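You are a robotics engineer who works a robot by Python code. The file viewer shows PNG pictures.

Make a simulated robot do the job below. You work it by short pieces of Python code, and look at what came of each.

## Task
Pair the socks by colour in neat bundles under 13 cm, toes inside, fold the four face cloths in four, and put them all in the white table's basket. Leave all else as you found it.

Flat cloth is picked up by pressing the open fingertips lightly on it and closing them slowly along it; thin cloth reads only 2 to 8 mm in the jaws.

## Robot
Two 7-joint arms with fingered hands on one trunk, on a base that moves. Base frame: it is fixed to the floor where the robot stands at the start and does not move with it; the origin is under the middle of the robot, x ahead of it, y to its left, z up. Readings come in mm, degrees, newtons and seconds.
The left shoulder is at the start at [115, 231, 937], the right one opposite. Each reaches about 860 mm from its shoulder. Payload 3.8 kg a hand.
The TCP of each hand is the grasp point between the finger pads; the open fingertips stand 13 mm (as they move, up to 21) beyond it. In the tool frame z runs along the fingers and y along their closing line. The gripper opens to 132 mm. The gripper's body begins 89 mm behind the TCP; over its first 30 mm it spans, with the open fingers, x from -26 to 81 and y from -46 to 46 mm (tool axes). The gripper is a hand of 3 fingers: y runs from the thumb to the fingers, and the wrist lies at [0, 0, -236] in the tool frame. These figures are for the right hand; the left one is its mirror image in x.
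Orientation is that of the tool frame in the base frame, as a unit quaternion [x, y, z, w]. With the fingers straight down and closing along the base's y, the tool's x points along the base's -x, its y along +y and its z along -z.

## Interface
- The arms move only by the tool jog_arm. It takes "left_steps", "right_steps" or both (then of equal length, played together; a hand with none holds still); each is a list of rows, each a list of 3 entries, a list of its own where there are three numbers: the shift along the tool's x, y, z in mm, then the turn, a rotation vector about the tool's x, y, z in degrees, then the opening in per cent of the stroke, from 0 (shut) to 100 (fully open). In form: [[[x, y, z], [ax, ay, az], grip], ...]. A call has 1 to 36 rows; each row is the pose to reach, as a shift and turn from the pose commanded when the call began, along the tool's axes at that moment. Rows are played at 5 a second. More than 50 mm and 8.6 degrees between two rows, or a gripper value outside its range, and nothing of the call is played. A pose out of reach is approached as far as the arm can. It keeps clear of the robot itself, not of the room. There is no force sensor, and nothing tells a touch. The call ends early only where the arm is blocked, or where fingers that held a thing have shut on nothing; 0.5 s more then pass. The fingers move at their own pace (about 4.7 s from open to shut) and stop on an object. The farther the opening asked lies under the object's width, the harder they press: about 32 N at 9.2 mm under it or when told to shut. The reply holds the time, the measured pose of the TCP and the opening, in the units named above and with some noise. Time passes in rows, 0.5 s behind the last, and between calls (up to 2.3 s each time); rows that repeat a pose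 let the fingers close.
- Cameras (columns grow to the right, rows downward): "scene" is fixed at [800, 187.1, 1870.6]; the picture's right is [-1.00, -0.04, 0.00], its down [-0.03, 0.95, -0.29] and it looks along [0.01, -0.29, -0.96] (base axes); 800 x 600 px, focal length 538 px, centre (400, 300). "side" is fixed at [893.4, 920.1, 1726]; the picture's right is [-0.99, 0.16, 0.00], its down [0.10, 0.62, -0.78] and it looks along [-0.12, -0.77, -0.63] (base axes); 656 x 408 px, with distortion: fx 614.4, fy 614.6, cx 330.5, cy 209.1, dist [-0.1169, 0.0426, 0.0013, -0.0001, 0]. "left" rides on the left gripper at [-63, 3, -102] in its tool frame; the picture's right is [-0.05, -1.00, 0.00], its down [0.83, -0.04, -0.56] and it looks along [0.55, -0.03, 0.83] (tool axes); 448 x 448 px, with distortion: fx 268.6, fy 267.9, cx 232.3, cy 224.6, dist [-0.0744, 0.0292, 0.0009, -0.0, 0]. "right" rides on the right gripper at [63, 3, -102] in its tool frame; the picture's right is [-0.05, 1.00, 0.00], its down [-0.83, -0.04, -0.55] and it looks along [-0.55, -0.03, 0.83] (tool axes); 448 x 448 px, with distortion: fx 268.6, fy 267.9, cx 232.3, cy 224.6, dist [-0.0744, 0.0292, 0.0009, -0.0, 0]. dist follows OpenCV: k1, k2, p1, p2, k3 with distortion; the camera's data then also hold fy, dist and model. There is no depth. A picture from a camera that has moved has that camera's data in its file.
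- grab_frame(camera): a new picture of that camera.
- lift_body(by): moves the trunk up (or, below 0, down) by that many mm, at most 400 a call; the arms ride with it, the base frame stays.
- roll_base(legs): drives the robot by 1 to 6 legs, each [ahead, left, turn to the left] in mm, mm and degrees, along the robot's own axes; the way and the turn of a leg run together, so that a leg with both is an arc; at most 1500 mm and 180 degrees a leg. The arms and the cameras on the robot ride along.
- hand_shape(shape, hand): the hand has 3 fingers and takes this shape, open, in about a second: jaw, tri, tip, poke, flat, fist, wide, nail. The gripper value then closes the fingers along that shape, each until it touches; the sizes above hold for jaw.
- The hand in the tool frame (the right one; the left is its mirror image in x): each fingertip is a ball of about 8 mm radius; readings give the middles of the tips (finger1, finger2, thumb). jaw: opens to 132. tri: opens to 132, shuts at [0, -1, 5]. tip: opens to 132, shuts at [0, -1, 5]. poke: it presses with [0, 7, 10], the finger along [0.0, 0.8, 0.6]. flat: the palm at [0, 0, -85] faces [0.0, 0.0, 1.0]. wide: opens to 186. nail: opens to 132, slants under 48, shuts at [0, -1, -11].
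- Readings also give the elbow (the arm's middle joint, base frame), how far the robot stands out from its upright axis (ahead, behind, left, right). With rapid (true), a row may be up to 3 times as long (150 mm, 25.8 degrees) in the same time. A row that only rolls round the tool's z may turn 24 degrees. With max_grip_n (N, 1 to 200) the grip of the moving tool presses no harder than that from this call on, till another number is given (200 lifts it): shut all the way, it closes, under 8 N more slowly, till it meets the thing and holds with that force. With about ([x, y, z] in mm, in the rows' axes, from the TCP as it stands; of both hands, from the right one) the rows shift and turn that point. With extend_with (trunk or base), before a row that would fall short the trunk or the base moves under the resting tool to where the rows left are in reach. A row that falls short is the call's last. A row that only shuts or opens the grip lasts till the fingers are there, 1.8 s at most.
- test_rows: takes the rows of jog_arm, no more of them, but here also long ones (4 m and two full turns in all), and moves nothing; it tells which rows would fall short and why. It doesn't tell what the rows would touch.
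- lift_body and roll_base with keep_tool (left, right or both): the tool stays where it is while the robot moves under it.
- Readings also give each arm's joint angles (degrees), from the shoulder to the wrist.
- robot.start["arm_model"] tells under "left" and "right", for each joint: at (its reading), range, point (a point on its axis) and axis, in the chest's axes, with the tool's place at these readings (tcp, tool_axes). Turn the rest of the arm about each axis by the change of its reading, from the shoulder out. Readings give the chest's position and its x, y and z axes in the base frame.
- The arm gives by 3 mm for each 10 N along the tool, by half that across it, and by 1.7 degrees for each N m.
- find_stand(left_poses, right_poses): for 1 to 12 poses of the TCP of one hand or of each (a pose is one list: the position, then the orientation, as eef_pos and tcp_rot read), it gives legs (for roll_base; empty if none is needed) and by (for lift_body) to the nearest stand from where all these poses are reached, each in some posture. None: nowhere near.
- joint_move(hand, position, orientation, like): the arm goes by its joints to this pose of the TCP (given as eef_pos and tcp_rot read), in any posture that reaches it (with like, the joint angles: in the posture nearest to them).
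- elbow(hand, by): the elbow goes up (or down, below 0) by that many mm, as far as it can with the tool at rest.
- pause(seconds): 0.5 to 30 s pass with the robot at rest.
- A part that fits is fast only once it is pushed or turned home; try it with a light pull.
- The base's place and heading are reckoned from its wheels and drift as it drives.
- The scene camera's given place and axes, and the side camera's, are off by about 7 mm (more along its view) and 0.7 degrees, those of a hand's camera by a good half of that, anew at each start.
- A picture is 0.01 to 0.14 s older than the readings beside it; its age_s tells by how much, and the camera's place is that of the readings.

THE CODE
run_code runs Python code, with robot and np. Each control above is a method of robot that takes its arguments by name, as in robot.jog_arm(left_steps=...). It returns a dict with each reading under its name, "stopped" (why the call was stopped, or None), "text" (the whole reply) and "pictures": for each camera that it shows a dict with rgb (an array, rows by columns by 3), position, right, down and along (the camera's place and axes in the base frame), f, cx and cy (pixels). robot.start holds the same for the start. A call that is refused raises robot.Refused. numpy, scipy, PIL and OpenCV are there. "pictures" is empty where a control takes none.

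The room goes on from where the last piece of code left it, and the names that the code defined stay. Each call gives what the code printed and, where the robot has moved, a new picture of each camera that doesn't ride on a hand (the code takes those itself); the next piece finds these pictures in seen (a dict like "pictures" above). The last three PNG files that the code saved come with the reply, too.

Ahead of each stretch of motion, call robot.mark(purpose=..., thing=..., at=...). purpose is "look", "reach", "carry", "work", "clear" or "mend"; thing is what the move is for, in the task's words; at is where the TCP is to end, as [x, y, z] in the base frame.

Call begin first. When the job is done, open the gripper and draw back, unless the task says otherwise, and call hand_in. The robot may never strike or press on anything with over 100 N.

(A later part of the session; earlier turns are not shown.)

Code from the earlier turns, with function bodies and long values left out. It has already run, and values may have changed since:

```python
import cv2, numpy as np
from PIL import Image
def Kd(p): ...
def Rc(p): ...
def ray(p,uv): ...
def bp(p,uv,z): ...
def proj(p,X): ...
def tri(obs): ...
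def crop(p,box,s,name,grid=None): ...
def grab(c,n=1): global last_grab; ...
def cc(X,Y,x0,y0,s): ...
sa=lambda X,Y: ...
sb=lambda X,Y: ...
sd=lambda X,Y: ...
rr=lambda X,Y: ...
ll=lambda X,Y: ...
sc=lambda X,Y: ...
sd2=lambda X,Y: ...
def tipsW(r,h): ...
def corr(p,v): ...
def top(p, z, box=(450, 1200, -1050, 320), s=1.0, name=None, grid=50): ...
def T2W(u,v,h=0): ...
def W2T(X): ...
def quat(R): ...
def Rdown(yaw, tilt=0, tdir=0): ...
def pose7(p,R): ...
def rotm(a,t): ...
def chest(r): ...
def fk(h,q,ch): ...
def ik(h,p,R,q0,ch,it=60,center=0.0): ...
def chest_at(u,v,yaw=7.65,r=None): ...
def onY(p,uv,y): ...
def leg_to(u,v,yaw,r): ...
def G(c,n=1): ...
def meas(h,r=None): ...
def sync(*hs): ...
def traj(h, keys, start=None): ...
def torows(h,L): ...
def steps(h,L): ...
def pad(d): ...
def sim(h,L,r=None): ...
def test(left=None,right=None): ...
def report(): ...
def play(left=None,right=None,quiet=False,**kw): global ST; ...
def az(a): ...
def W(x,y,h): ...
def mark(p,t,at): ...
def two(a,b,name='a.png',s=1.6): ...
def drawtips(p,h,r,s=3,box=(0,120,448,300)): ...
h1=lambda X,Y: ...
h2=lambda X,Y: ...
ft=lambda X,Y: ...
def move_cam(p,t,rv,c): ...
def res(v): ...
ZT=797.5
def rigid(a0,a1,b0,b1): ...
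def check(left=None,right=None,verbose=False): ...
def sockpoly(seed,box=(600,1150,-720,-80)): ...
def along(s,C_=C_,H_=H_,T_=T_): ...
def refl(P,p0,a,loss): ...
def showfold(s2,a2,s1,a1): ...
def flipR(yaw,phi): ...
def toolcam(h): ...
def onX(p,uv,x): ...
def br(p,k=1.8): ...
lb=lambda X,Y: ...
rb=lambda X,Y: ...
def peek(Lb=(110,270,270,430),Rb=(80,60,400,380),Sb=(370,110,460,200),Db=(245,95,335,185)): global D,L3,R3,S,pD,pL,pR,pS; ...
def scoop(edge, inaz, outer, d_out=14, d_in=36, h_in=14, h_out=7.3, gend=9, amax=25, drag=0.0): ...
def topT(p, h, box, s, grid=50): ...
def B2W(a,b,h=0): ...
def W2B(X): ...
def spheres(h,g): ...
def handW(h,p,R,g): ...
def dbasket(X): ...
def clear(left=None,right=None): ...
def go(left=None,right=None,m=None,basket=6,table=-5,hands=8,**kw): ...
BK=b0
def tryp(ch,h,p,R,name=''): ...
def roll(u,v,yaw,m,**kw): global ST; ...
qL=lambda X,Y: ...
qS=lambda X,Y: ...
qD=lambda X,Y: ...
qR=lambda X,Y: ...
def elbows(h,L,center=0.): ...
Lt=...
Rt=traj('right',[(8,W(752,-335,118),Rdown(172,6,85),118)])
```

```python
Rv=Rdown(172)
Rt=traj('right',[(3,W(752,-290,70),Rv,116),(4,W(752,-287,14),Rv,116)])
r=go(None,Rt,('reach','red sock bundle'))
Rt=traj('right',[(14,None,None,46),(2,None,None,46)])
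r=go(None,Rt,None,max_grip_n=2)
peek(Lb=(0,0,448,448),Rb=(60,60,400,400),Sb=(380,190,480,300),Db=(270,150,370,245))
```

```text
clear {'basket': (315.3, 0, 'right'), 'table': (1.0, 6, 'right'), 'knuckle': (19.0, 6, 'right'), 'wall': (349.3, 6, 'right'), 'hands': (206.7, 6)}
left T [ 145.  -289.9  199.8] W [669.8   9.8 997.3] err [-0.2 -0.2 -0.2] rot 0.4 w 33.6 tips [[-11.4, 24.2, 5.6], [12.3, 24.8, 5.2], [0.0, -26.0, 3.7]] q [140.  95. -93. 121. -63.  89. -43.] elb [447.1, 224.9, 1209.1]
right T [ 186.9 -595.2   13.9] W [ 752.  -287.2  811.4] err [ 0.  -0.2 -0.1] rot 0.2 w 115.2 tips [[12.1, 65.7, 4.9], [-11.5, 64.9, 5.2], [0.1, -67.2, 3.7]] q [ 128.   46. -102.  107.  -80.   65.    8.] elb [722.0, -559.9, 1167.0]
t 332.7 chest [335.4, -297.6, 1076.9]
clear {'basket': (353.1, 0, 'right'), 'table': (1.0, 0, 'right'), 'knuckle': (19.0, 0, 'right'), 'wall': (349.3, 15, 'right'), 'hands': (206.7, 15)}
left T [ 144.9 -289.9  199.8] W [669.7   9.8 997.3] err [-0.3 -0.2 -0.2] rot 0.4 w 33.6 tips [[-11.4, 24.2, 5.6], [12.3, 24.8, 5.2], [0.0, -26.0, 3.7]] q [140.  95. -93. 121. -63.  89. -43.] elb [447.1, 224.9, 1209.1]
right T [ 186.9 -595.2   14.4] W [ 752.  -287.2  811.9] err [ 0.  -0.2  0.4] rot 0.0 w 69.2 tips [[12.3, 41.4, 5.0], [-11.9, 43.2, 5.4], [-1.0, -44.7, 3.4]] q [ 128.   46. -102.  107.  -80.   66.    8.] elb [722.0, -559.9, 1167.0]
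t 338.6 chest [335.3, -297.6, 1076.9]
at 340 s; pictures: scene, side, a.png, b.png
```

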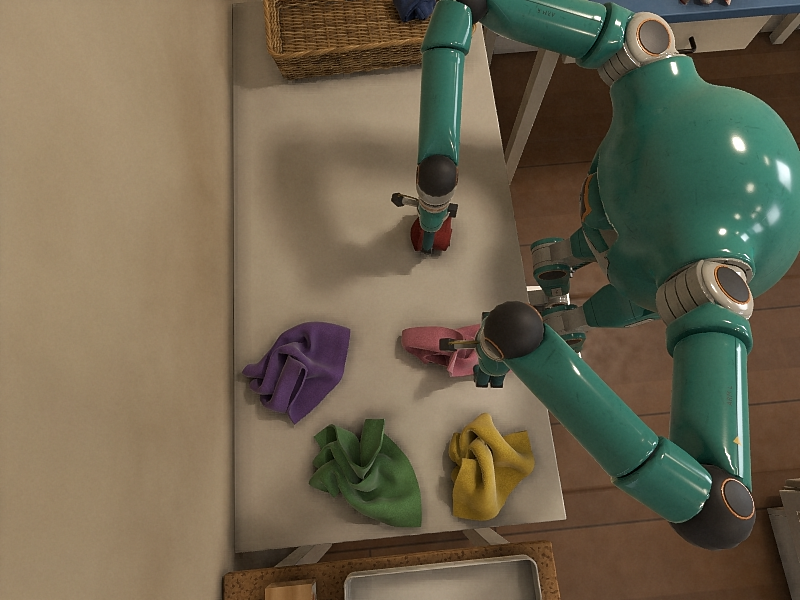

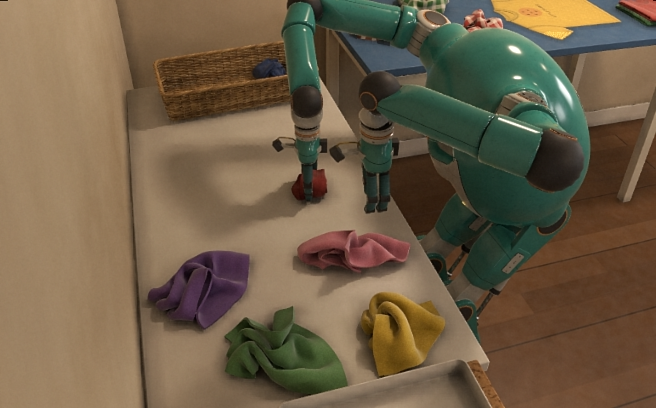

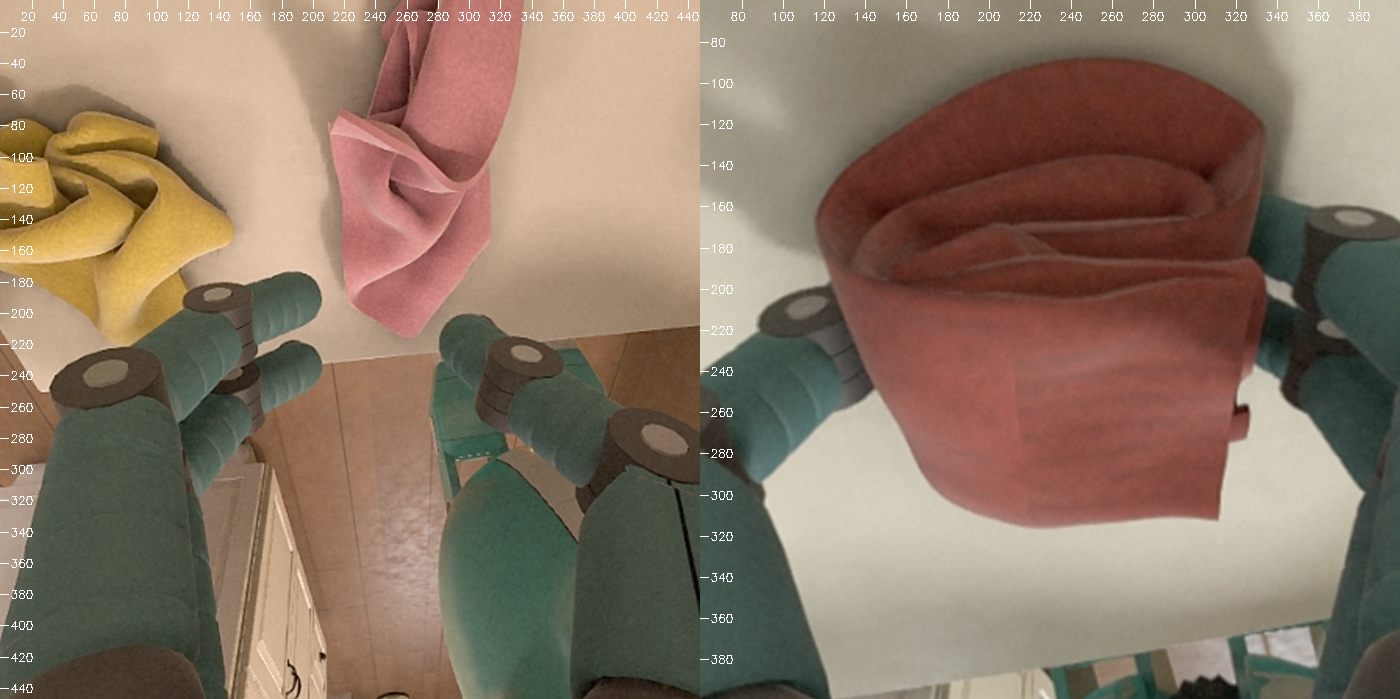

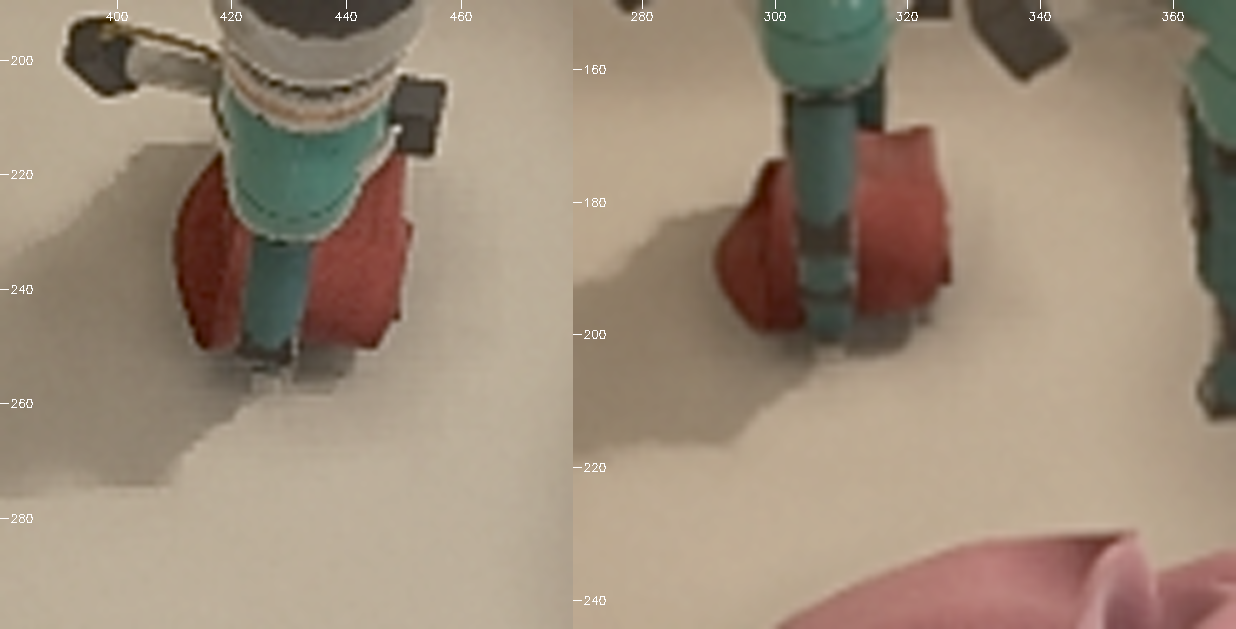

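```python
Rt=traj('right',[(4,W(752,-287,16),None,46),(5,W(752,-292,52),Rdown(168),46)])
r=go(None,Rt,('carry','red sock bundle'))
peek(Lb=(0,0,448,448),Rb=(60,60,400,400),Sb=(380,190,480,300),Db=(270,150,370,245))
```

```text
clear {'basket': (362.8, 8, 'right'), 'table': (1.3, 0, 'right'), 'knuckle': (19.3, 0, 'right'), 'wall': (349.3, 3, 'right'), 'hands': (206.7, 2)}
left T [ 145.  -289.8  199.8] W [669.8   9.9 997.3] err [-0.2 -0.1 -0.2] rot 0.4 w 33.6 tips [[-11.4, 24.2, 5.6], [12.3, 24.8, 5.2], [0.0, -26.0, 3.7]] q [140.  95. -93. 121. -63.  89. -43.] elb [447.1, 225.1, 1207.9]
right T [ 186.2 -599.6   52.8] W [ 751.9 -291.7  850.3] err [-0.1  0.3  0.8] rot 0.2 w 40.8 tips [[12.1, 27.1, 4.2], [-12.4, 29.2, 5.2], [-0.3, -31.0, 3.6]] q [ 132.   49. -102.  108.  -75.   68.   10.] elb [714.1, -570.1, 1191.2]
t 341.9 chest [335.7, -297.4, 1076.2]
at 342 s; pictures: scene, side, a.png, b.png
```

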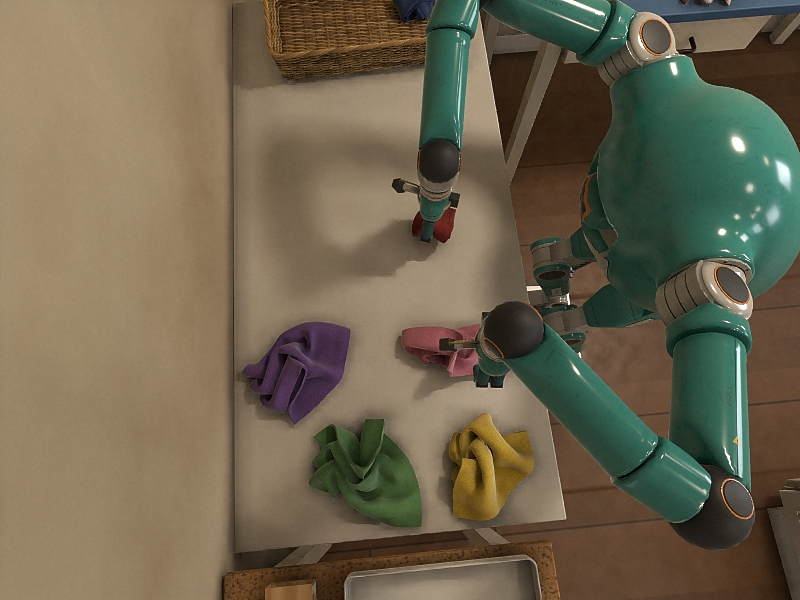

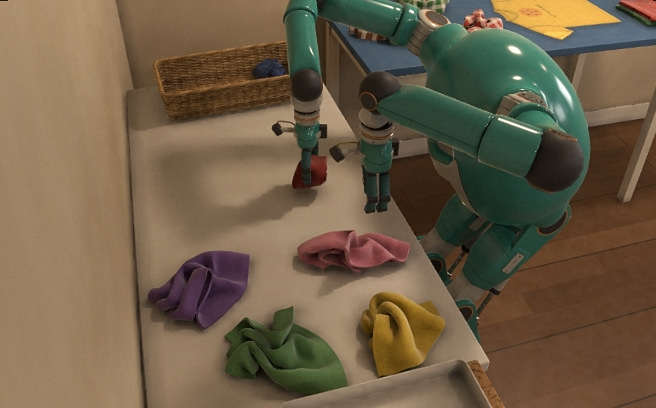

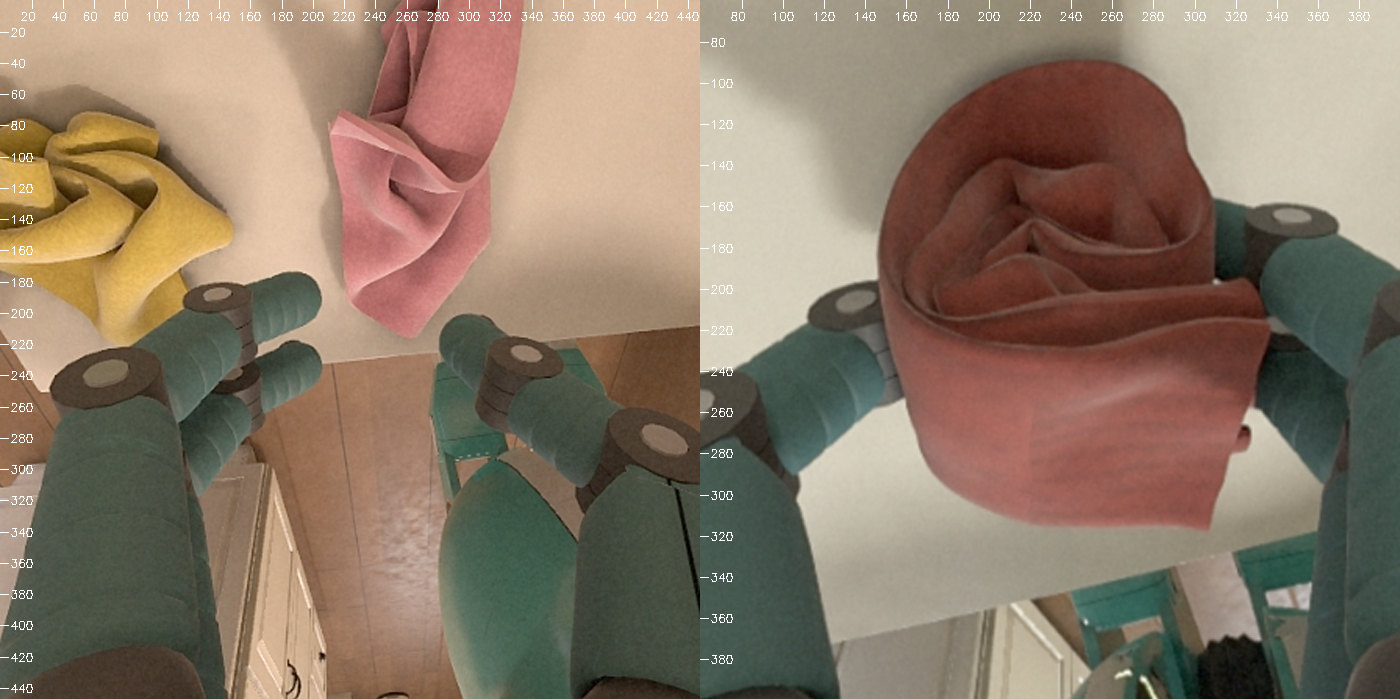

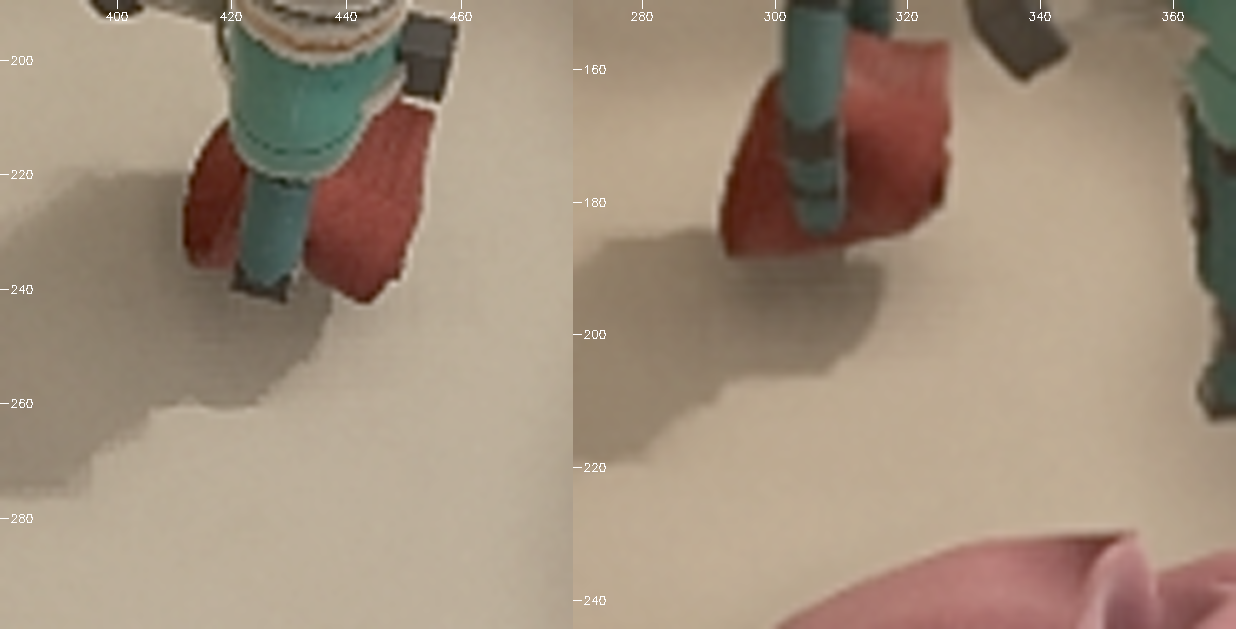

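```python
yb=97.65+BK['a']
pb=B2W(-132,44,150); print(pb)
Rt=traj('right',[(4,W(735,-380,125),Rdown(150),46),(11,pb,Rdown(yb),46)])
elbows('right',Rt)
r=go(None,Rt,('carry','red sock bundle'))
R3=G('right',3); S=G('scene',3); D=G('side',3)
two({'rgb':br(R3,1.5)},{'rgb':cv2.resize(br(D,1.5)[20:140,140:330],(709,448))},'a.png')
for lean in (0,8,14):
  for a_ in (-132,-122):
    Rr=Rdown(yb,lean,yb-90)
    T_=traj('right',[(5,B2W(a_,44,26),Rr,46),(6,B2W(a_+6,44,26),Rr,96),(5,B2W(a_+8,44,140),Rr,100)])
    print(lean,a_,clear(None,T_)['basket'])
```

```text
[ 775.4 -804.1  947.5]
right lowest elbow 14 [ -156.7 -1097.5   364.8] [ 139.  115. -110.   93.  -78.   93.    1.] max err 0.0
clear {'basket': (34.6, 11, 'right'), 'table': (54.7, 0, 'right'), 'knuckle': (72.7, 0, 'right'), 'wall': (359.5, 0, 'right'), 'hands': (228.2, 0)}
left T [ 145.  -289.8  199.9] W [669.8   9.9 997.4] err [-0.2 -0.1 -0.1] rot 0.4 w 33.6 tips [[-11.4, 24.2, 5.6], [12.3, 24.8, 5.2], [0.0, -26.0, 3.7]] q [140.  95. -93. 121. -63.  89. -43.] elb [447.1, 225.1, 1207.9]
right T [  140.8 -1110.5   149.1] W [ 774.9 -804.1  946.6] err [-0.5 -0.  -0.9] rot 0.3 w 30.8 tips [[12.8, 21.7, 4.9], [-12.0, 23.9, 5.7], [0.1, -25.0, 4.4]] q [ 135.  115. -106.   93.  -77.   93.    1.] elb [479.2, -829.9, 1164.1]
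t 345.6 chest [335.7, -297.4, 1076.1]
0 -132 (17.3, 10, 'right')
0 -122 (27.3, 10, 'right')
8 -132 (10.5, 10, 'right')
8 -122 (20.5, 10, 'right')
14 -132 (6.2, 10, 'right')
14 -122 (16.2, 10, 'right')
at 346 s; pictures: scene, side, a.png
```

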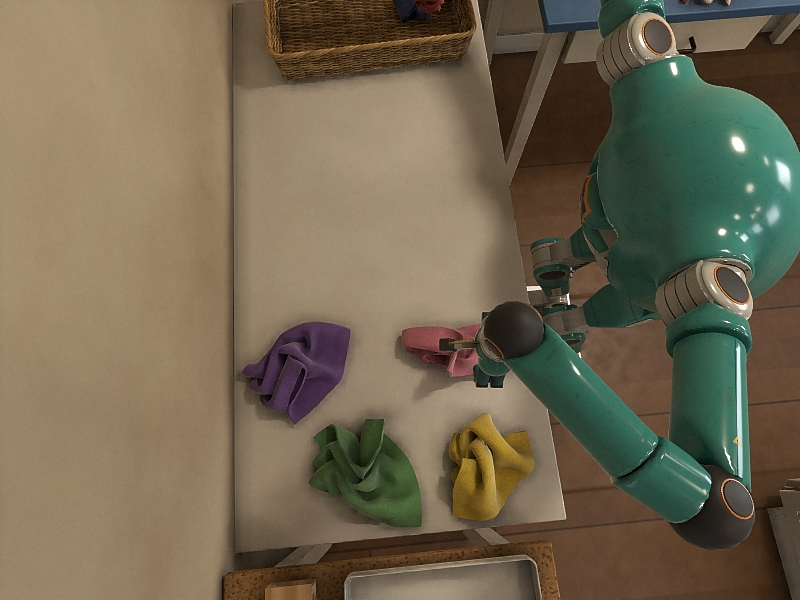

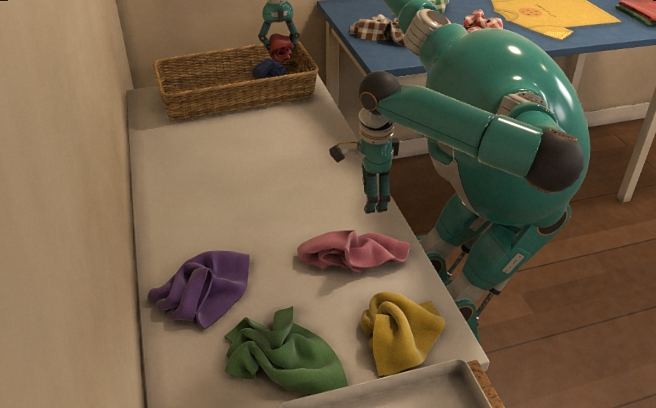

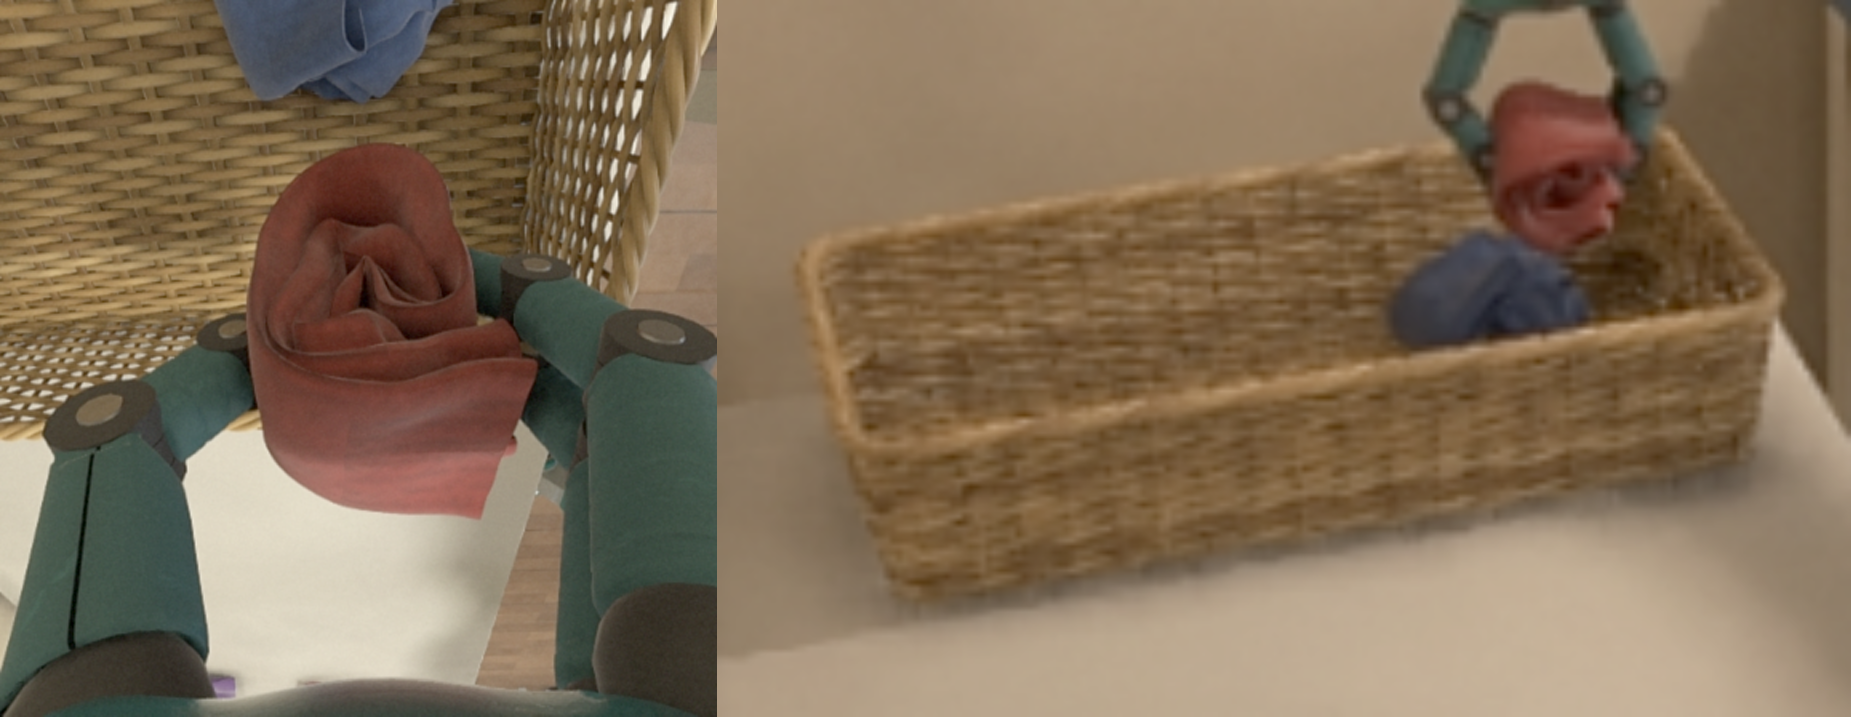

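```python
for uv in [(185,62),(228,63),(140,5),(280,5)]: print(W2B(bp(R3,uv,ZT+25)).round())
for uv in [(328,195),(338,0),(150,197)]: print('floor',W2B(bp(R3,uv,ZT+6)).round())
Rr=Rdown(yb,3,yb-90)
Rt=traj('right',[(4,B2W(-140,46,52),Rr,46),(2,B2W(-140,46,29),Rr,46),(7,B2W(-136,46,27),Rr,80),(3,B2W(-131,46,29),Rr,98),(5,B2W(-128,46,150),Rr,100)])
r=go(None,Rt,('carry','red sock bundle'),max_grip_n=200)
R3=G('right',4); S=G('scene',3); D=G('side',3)
two({'rgb':br(R3,1.5)},{'rgb':cv2.resize(br(D,1.5)[20:140,140:330],(709,448))},'a.png')
```

```text
[-99.  -8.  25.]
[-130.   -6.   25.]
[-73. -44.  25.]
[-168.  -39.   25.]
floor [-227.  121.    6.]
floor [-213.  -42.    6.]
floor [-41. 112.   6.]
clear {'basket': (9.3, 13, 'right'), 'table': (11.5, 12, 'right'), 'knuckle': (29.0, 12, 'right'), 'wall': (386.7, 0, 'left'), 'hands': (704.1, 19)}
left T [ 145.  -289.8  199.7] W [669.8   9.9 997.2] err [-0.2 -0.1 -0.3] rot 0.4 w 33.6 tips [[-11.4, 24.2, 5.6], [12.3, 24.8, 5.2], [0.0, -26.0, 3.7]] q [140.  95. -93. 121. -63.  89. -43.] elb [447.1, 225.1, 1207.9]
right T [  144.2 -1108.4   150.2] W [ 778.  -801.5  947.7] err [-0.9 -0.1  0.2] rot 0.1 w 99.2 tips [[12.1, 58.0, 5.5], [-12.9, 58.1, 6.1], [-0.3, -58.6, 3.7]] q [ 135.  117. -105.   95.  -78.   90.    1.] elb [469.1, -833.2, 1161.1]
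t 352.3 chest [335.7, -297.4, 1076.1]
at 352 s; pictures: scene, side, a.png
```

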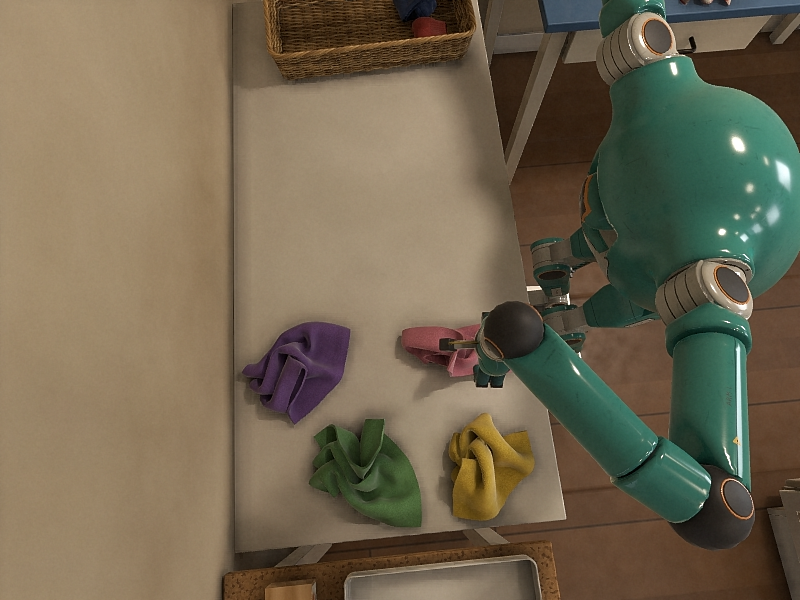

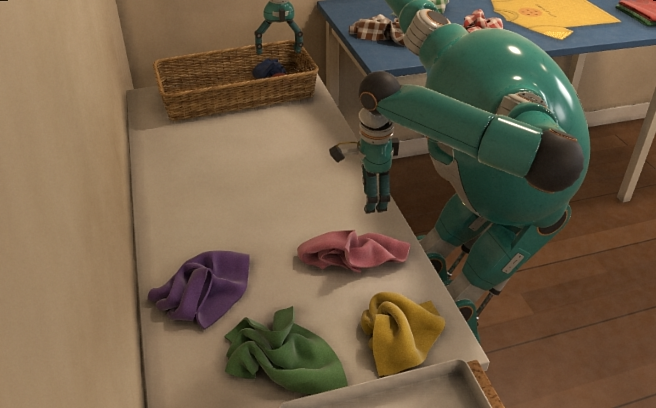

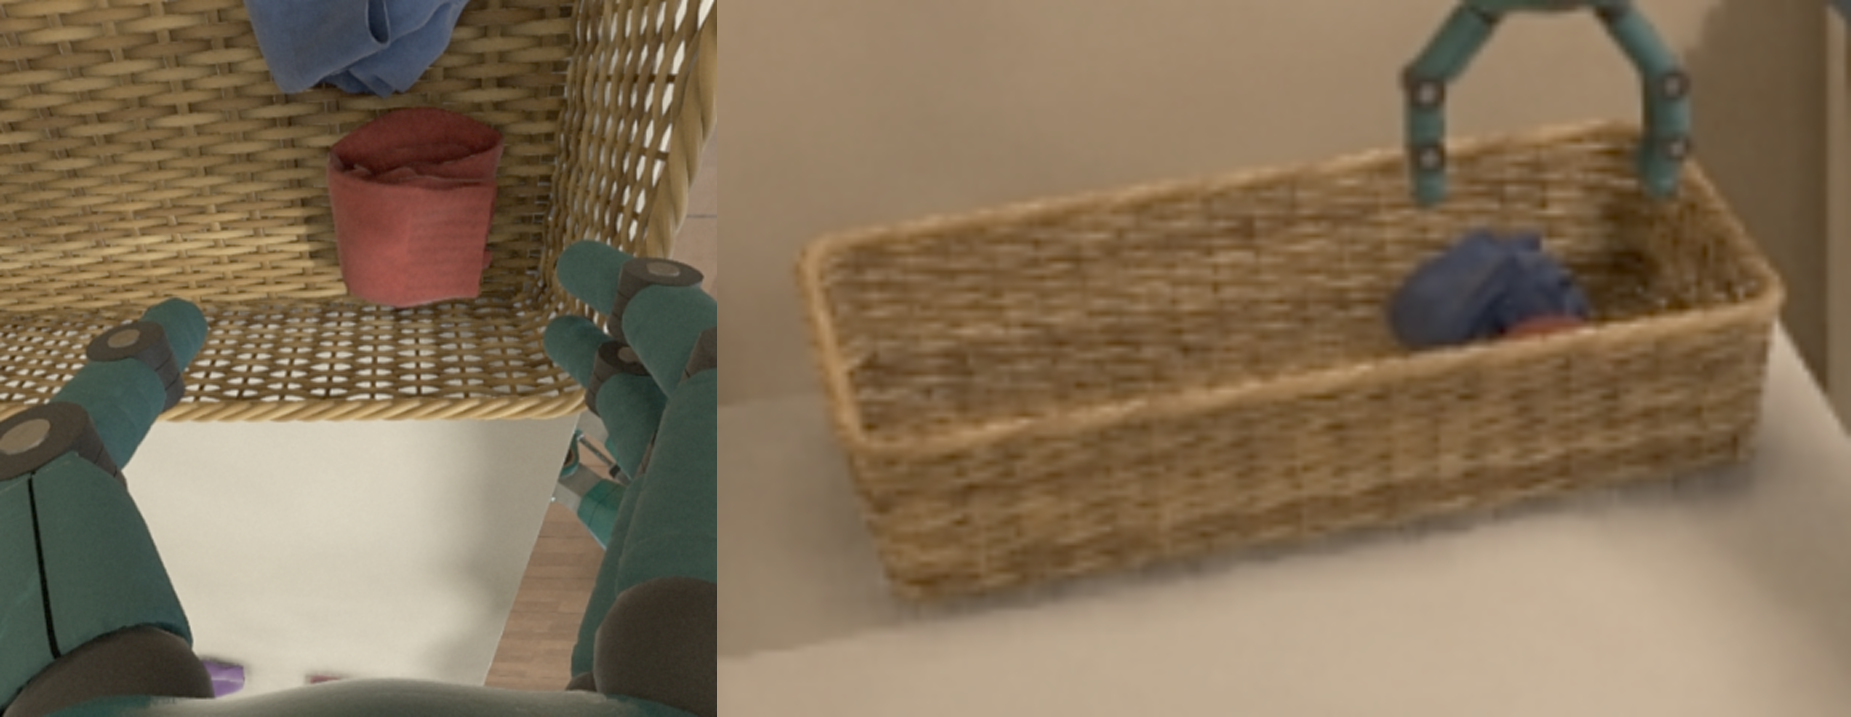

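```python
S=G('scene',10); D=G('side',10); L3=G('left',6)
a=crop(br(S,1.5),(235,312,360,430),7,'a.png',20); b=crop(br(D,1.5),(140,235,265,335),7,'b.png',20)
Image.fromarray(np.hstack([a[:820],np.pad(b,((0,120),(0,0),(0,0)))])).save('a.png')
a=crop(br(S,1.5),(300,410,430,535),7,'b.png',20); b=crop(br(D,1.5),(218,295,355,402),7,'b.png',20)
Image.fromarray(np.hstack([a[:870],np.pad(b,((0,121),(0,0),(0,0)))])).save('b.png')
a=crop(br(S,1.5),(435,405,545,528),7,'c.png',20); b=crop(br(D,1.5),(345,280,455,385),7,'c.png',20)
Image.fromarray(np.hstack([a[:860],np.pad(b,((0,125),(0,0),(0,0)))])).save('c.png')
```

```text
at 352 s; pictures: a.png, b.png, c.png
```

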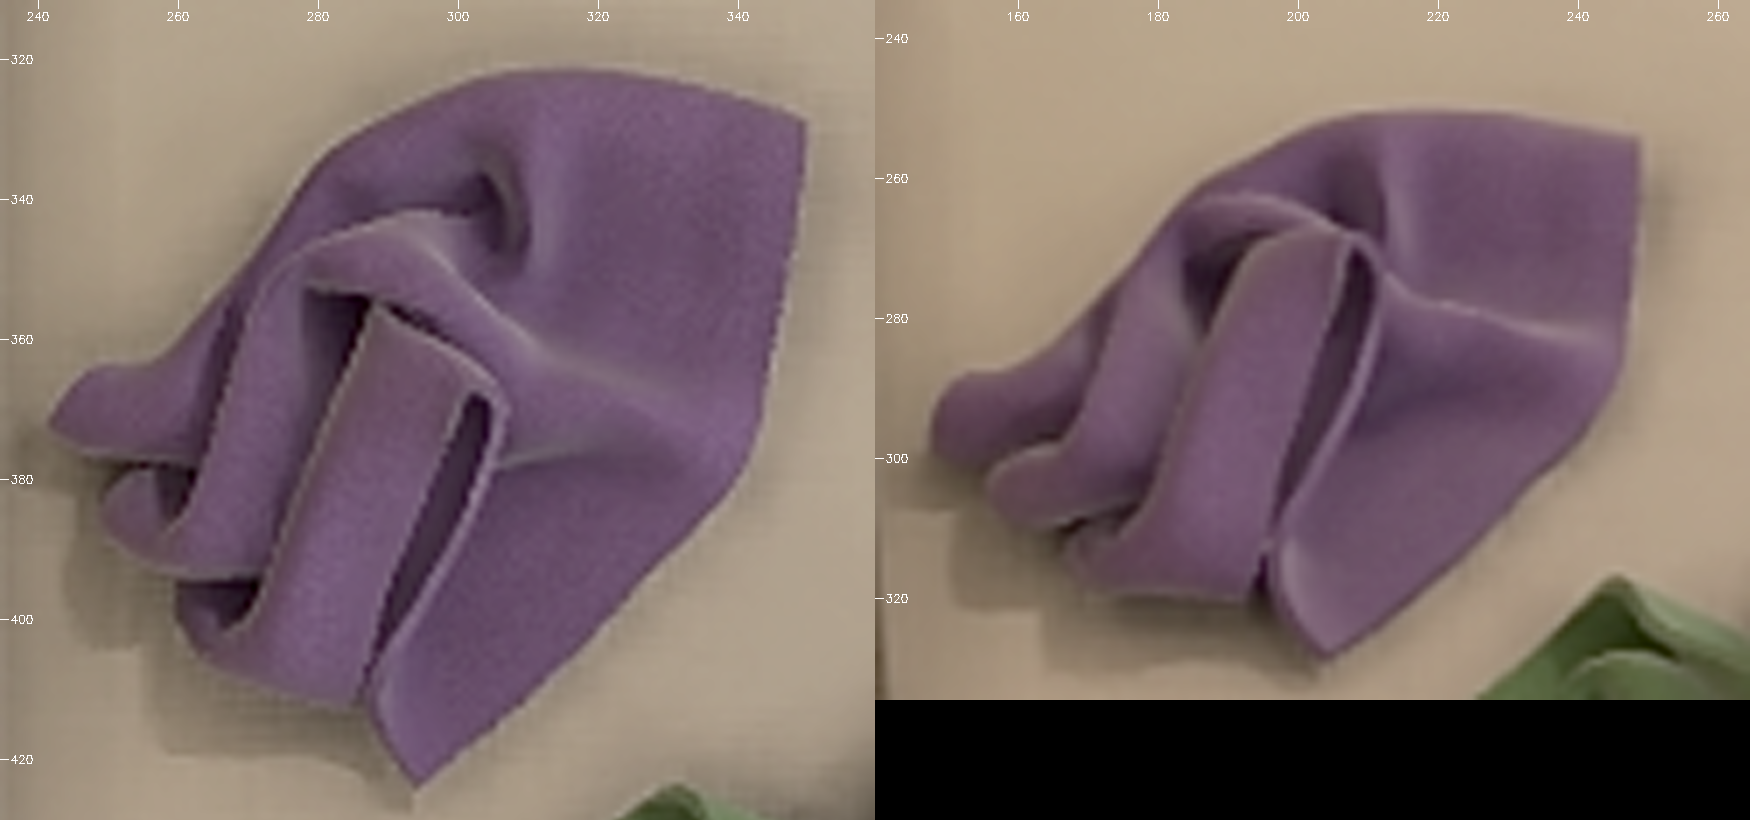

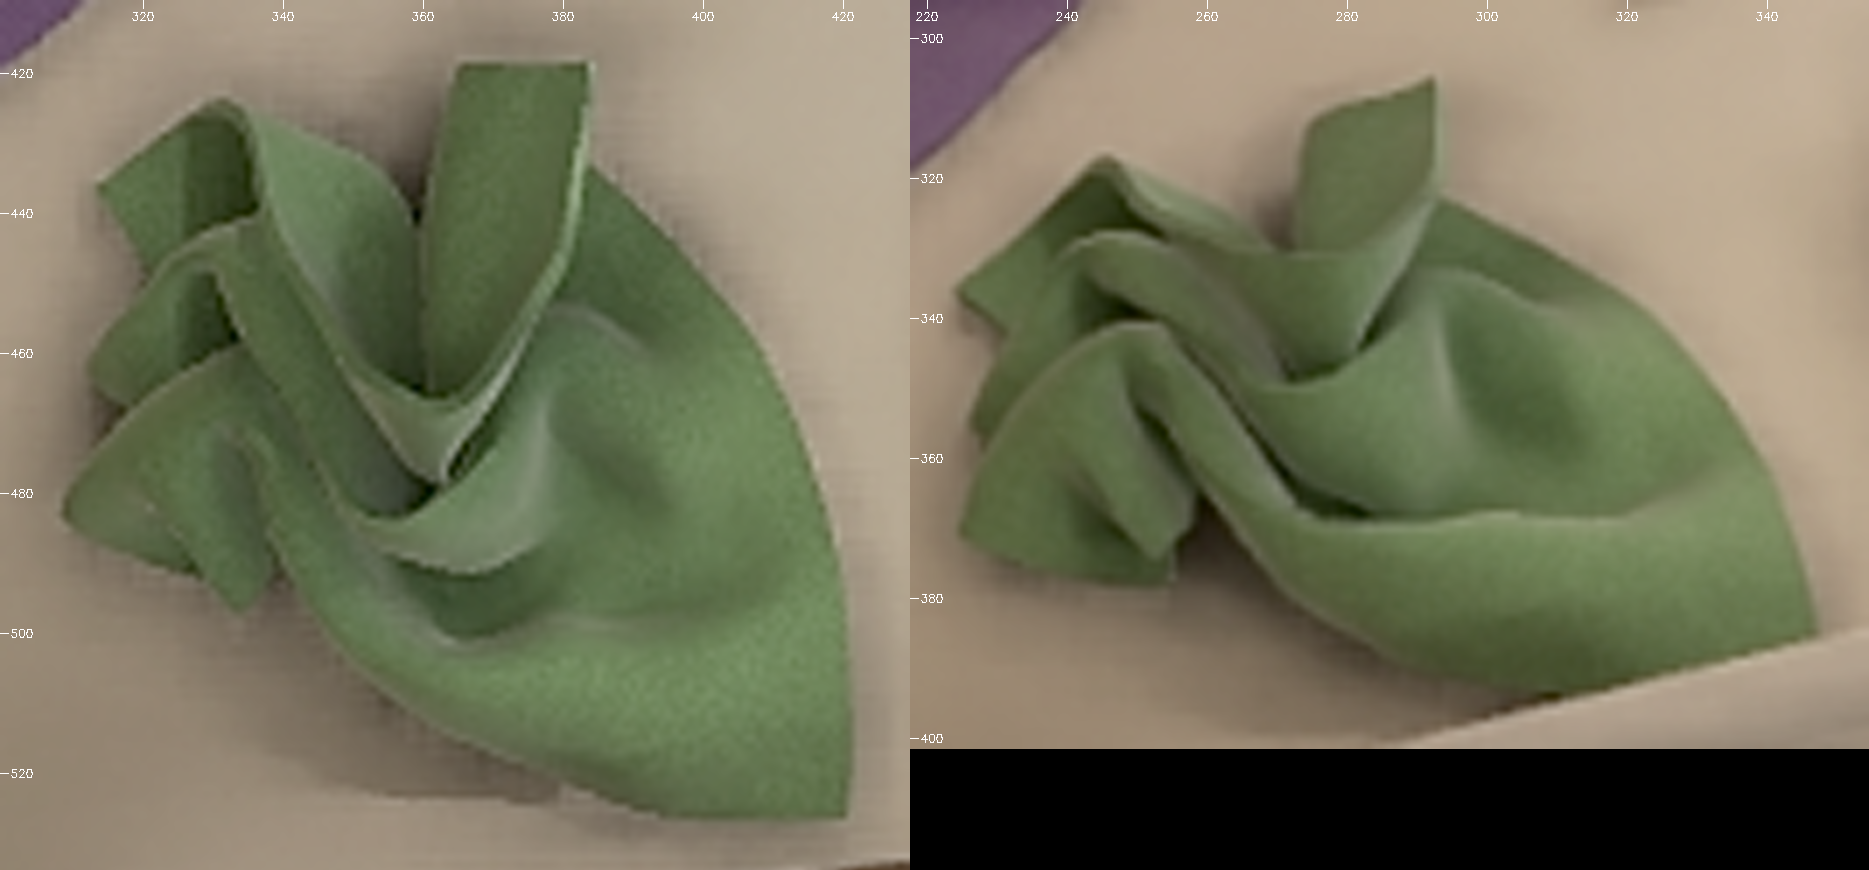

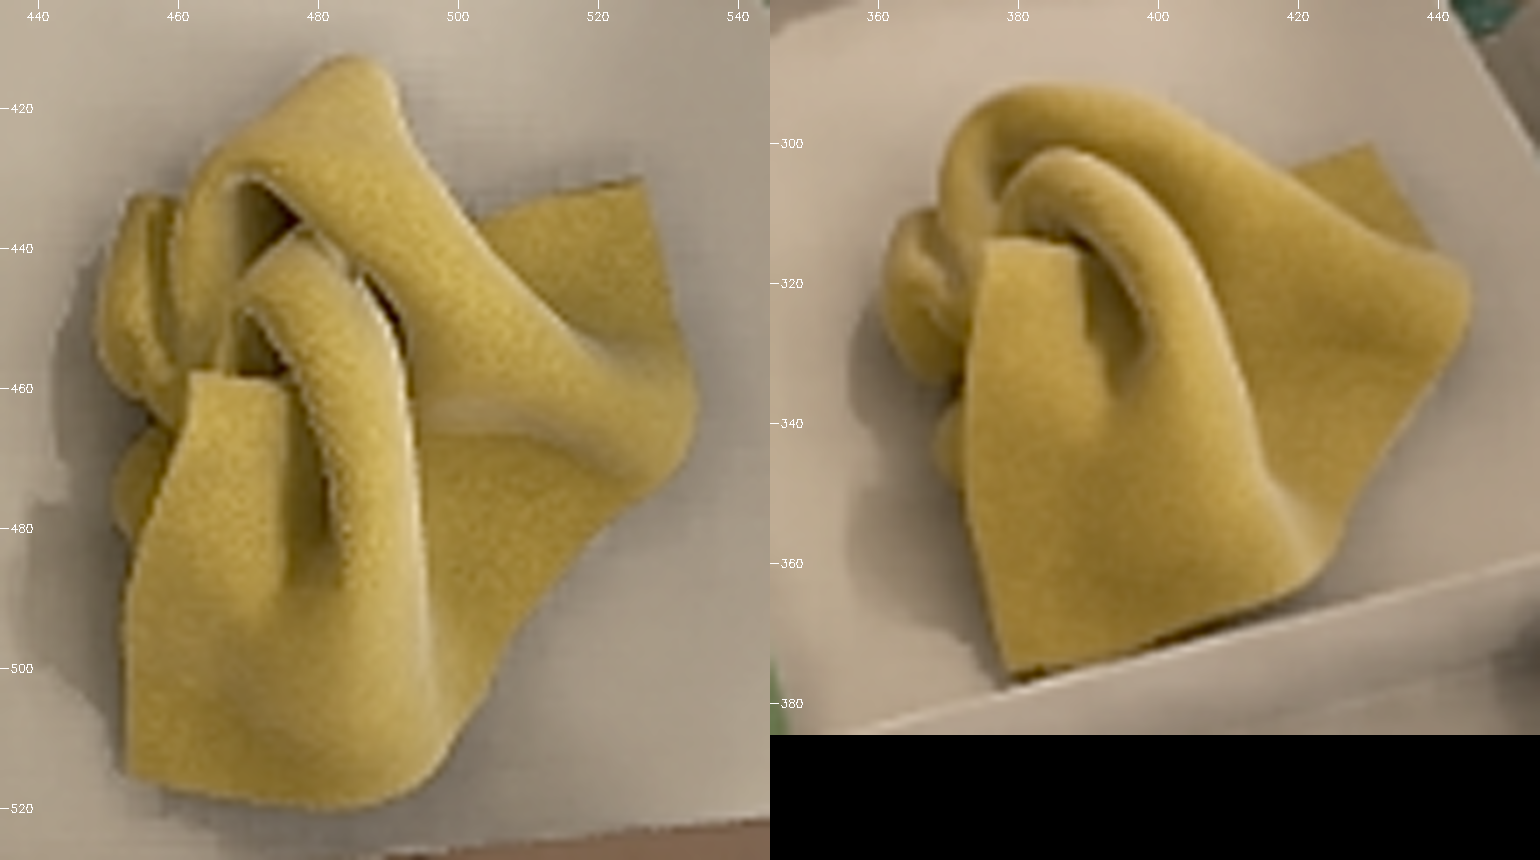

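```python
a=crop(br(S,1.5),(395,312,535,390),7,'a.png',20); b=crop(br(D,1.5),(285,218,425,285),7,'b.png',20)
Image.fromarray(np.vstack([a,b])).save('a.png')
crop(br(L3,1.4),(190,0,350,230),5,'b.png',20)
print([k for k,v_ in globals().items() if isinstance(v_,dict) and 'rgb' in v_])
im=robot.start['pictures']['scene']['rgb']; crop(br({'rgb':im},1.5),(395,312,535,390),8,'c.png',20);
```

```text
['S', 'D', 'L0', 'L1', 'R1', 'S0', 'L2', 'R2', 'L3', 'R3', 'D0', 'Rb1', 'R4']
at 352 s; pictures: a.png, b.png, c.png
```

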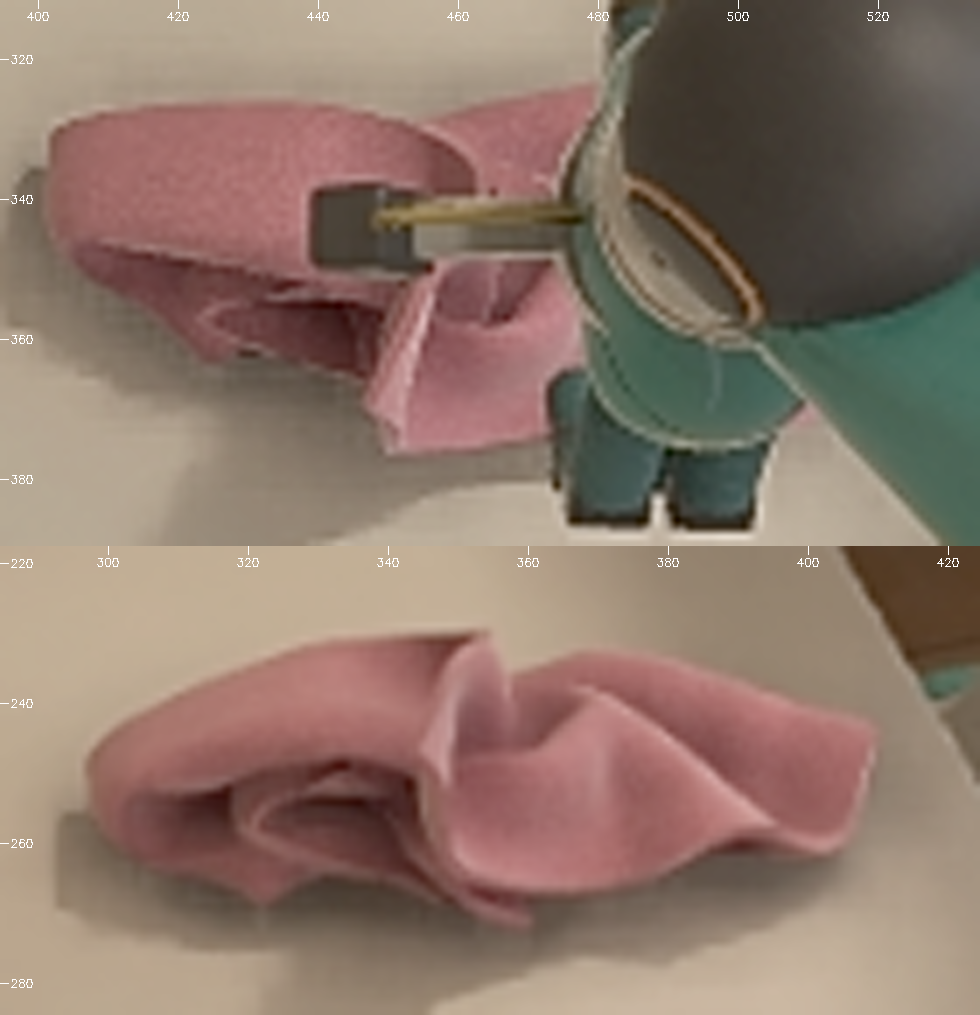

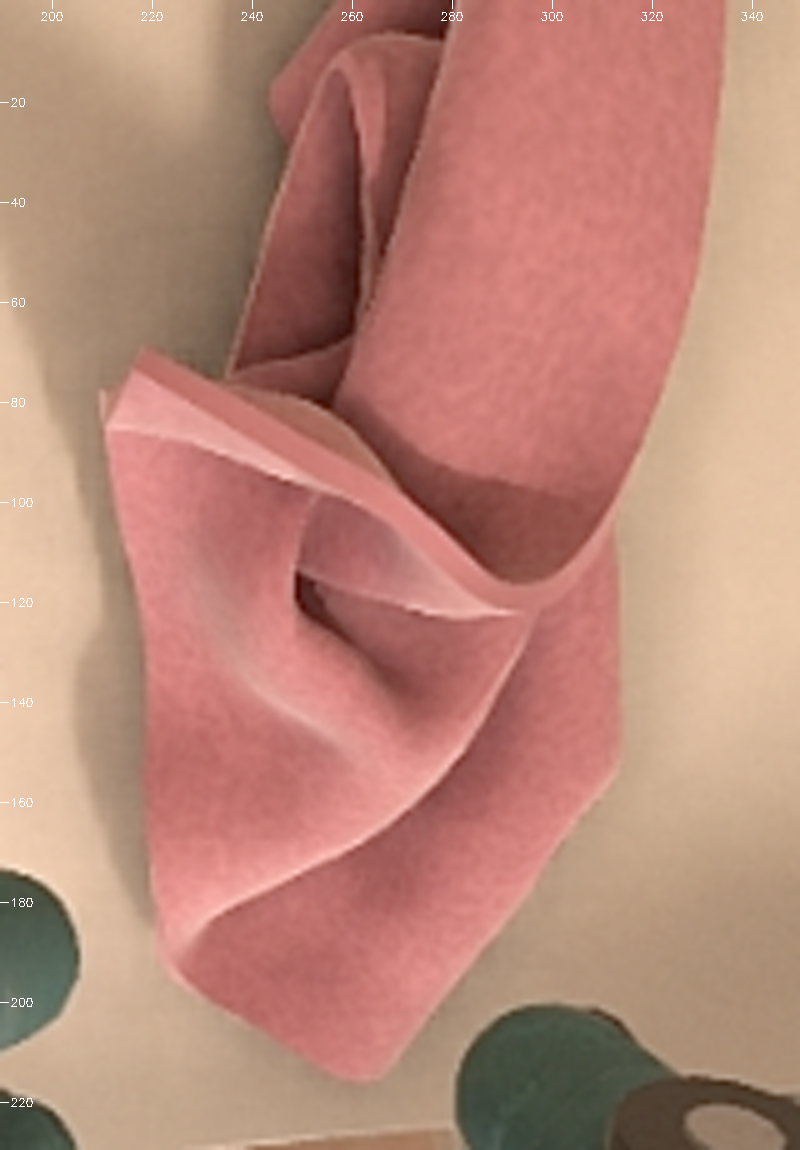

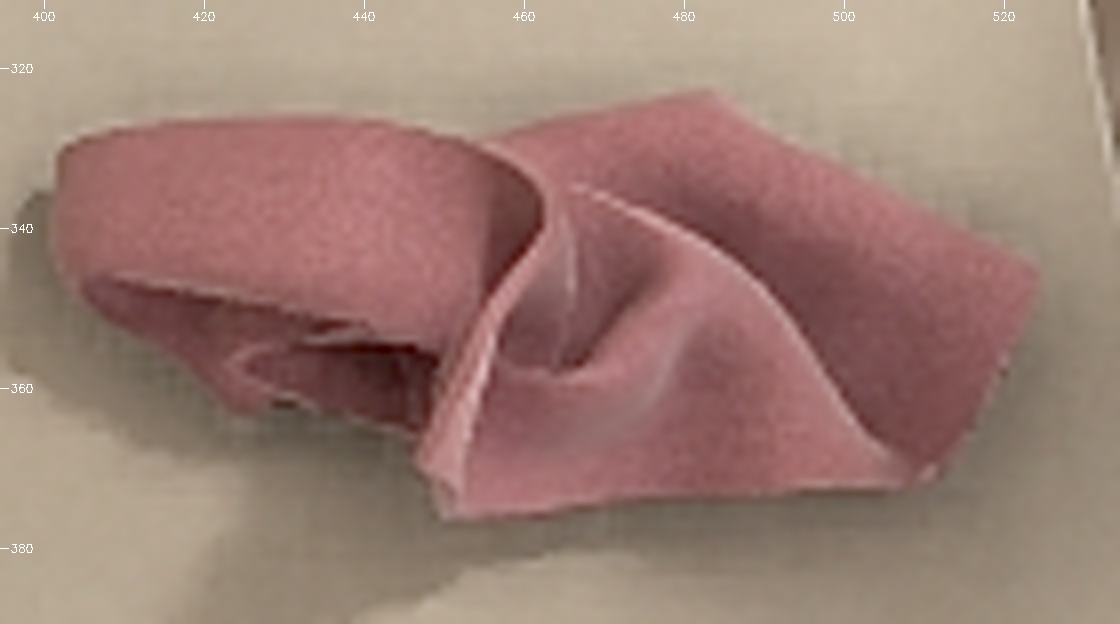

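```python
Lold=L3
Lt=traj('left',[(10,W(728,22,135),Rdown(80,12,260),44)])
elbows('left',Lt)
r=go(Lt,None,('reach','pink face cloth'))
L3=G('left',8); S=G('scene',6); D=G('side',6)
crop(br(L3,1.4),(40,20,448,300),3.6,'a.png',20);
```

```text
left lowest elbow 9 [-17.  -58.3 399.2] [ 134.   90. -103.  108.  -61.   77.   23.] max err 0.0
clear {'basket': (51.4, 9, 'right'), 'table': (119.6, 9, 'left'), 'knuckle': (137.2, 9, 'left'), 'wall': (348.7, 9, 'left'), 'hands': (704.6, 0)}
left T [ 204.5 -286.4  134.8] W [728.3  21.2 932.3] err [ 0.3 -0.8 -0.2] rot 0.4 w 42.0 tips [[-12.4, 30.0, 5.0], [11.5, 30.1, 6.0], [-0.8, -30.0, 4.0]] q [ 134.   89. -104.  108.  -61.   77.   23.] elb [480.1, 217.0, 1197.9]
right T [  144.2 -1108.5   149.2] W [ 778.  -801.6  946.7] err [-0.9 -0.2 -0.8] rot 0.1 w 99.2 tips [[12.1, 58.0, 5.5], [-12.9, 58.1, 6.1], [-0.3, -58.6, 3.7]] q [ 134.  117. -105.   95.  -78.   90.    1.] elb [469.0, -833.0, 1162.9]
t 354.8 chest [335.5, -297.5, 1077.4]
at 355 s; pictures: scene, side, a.png
```

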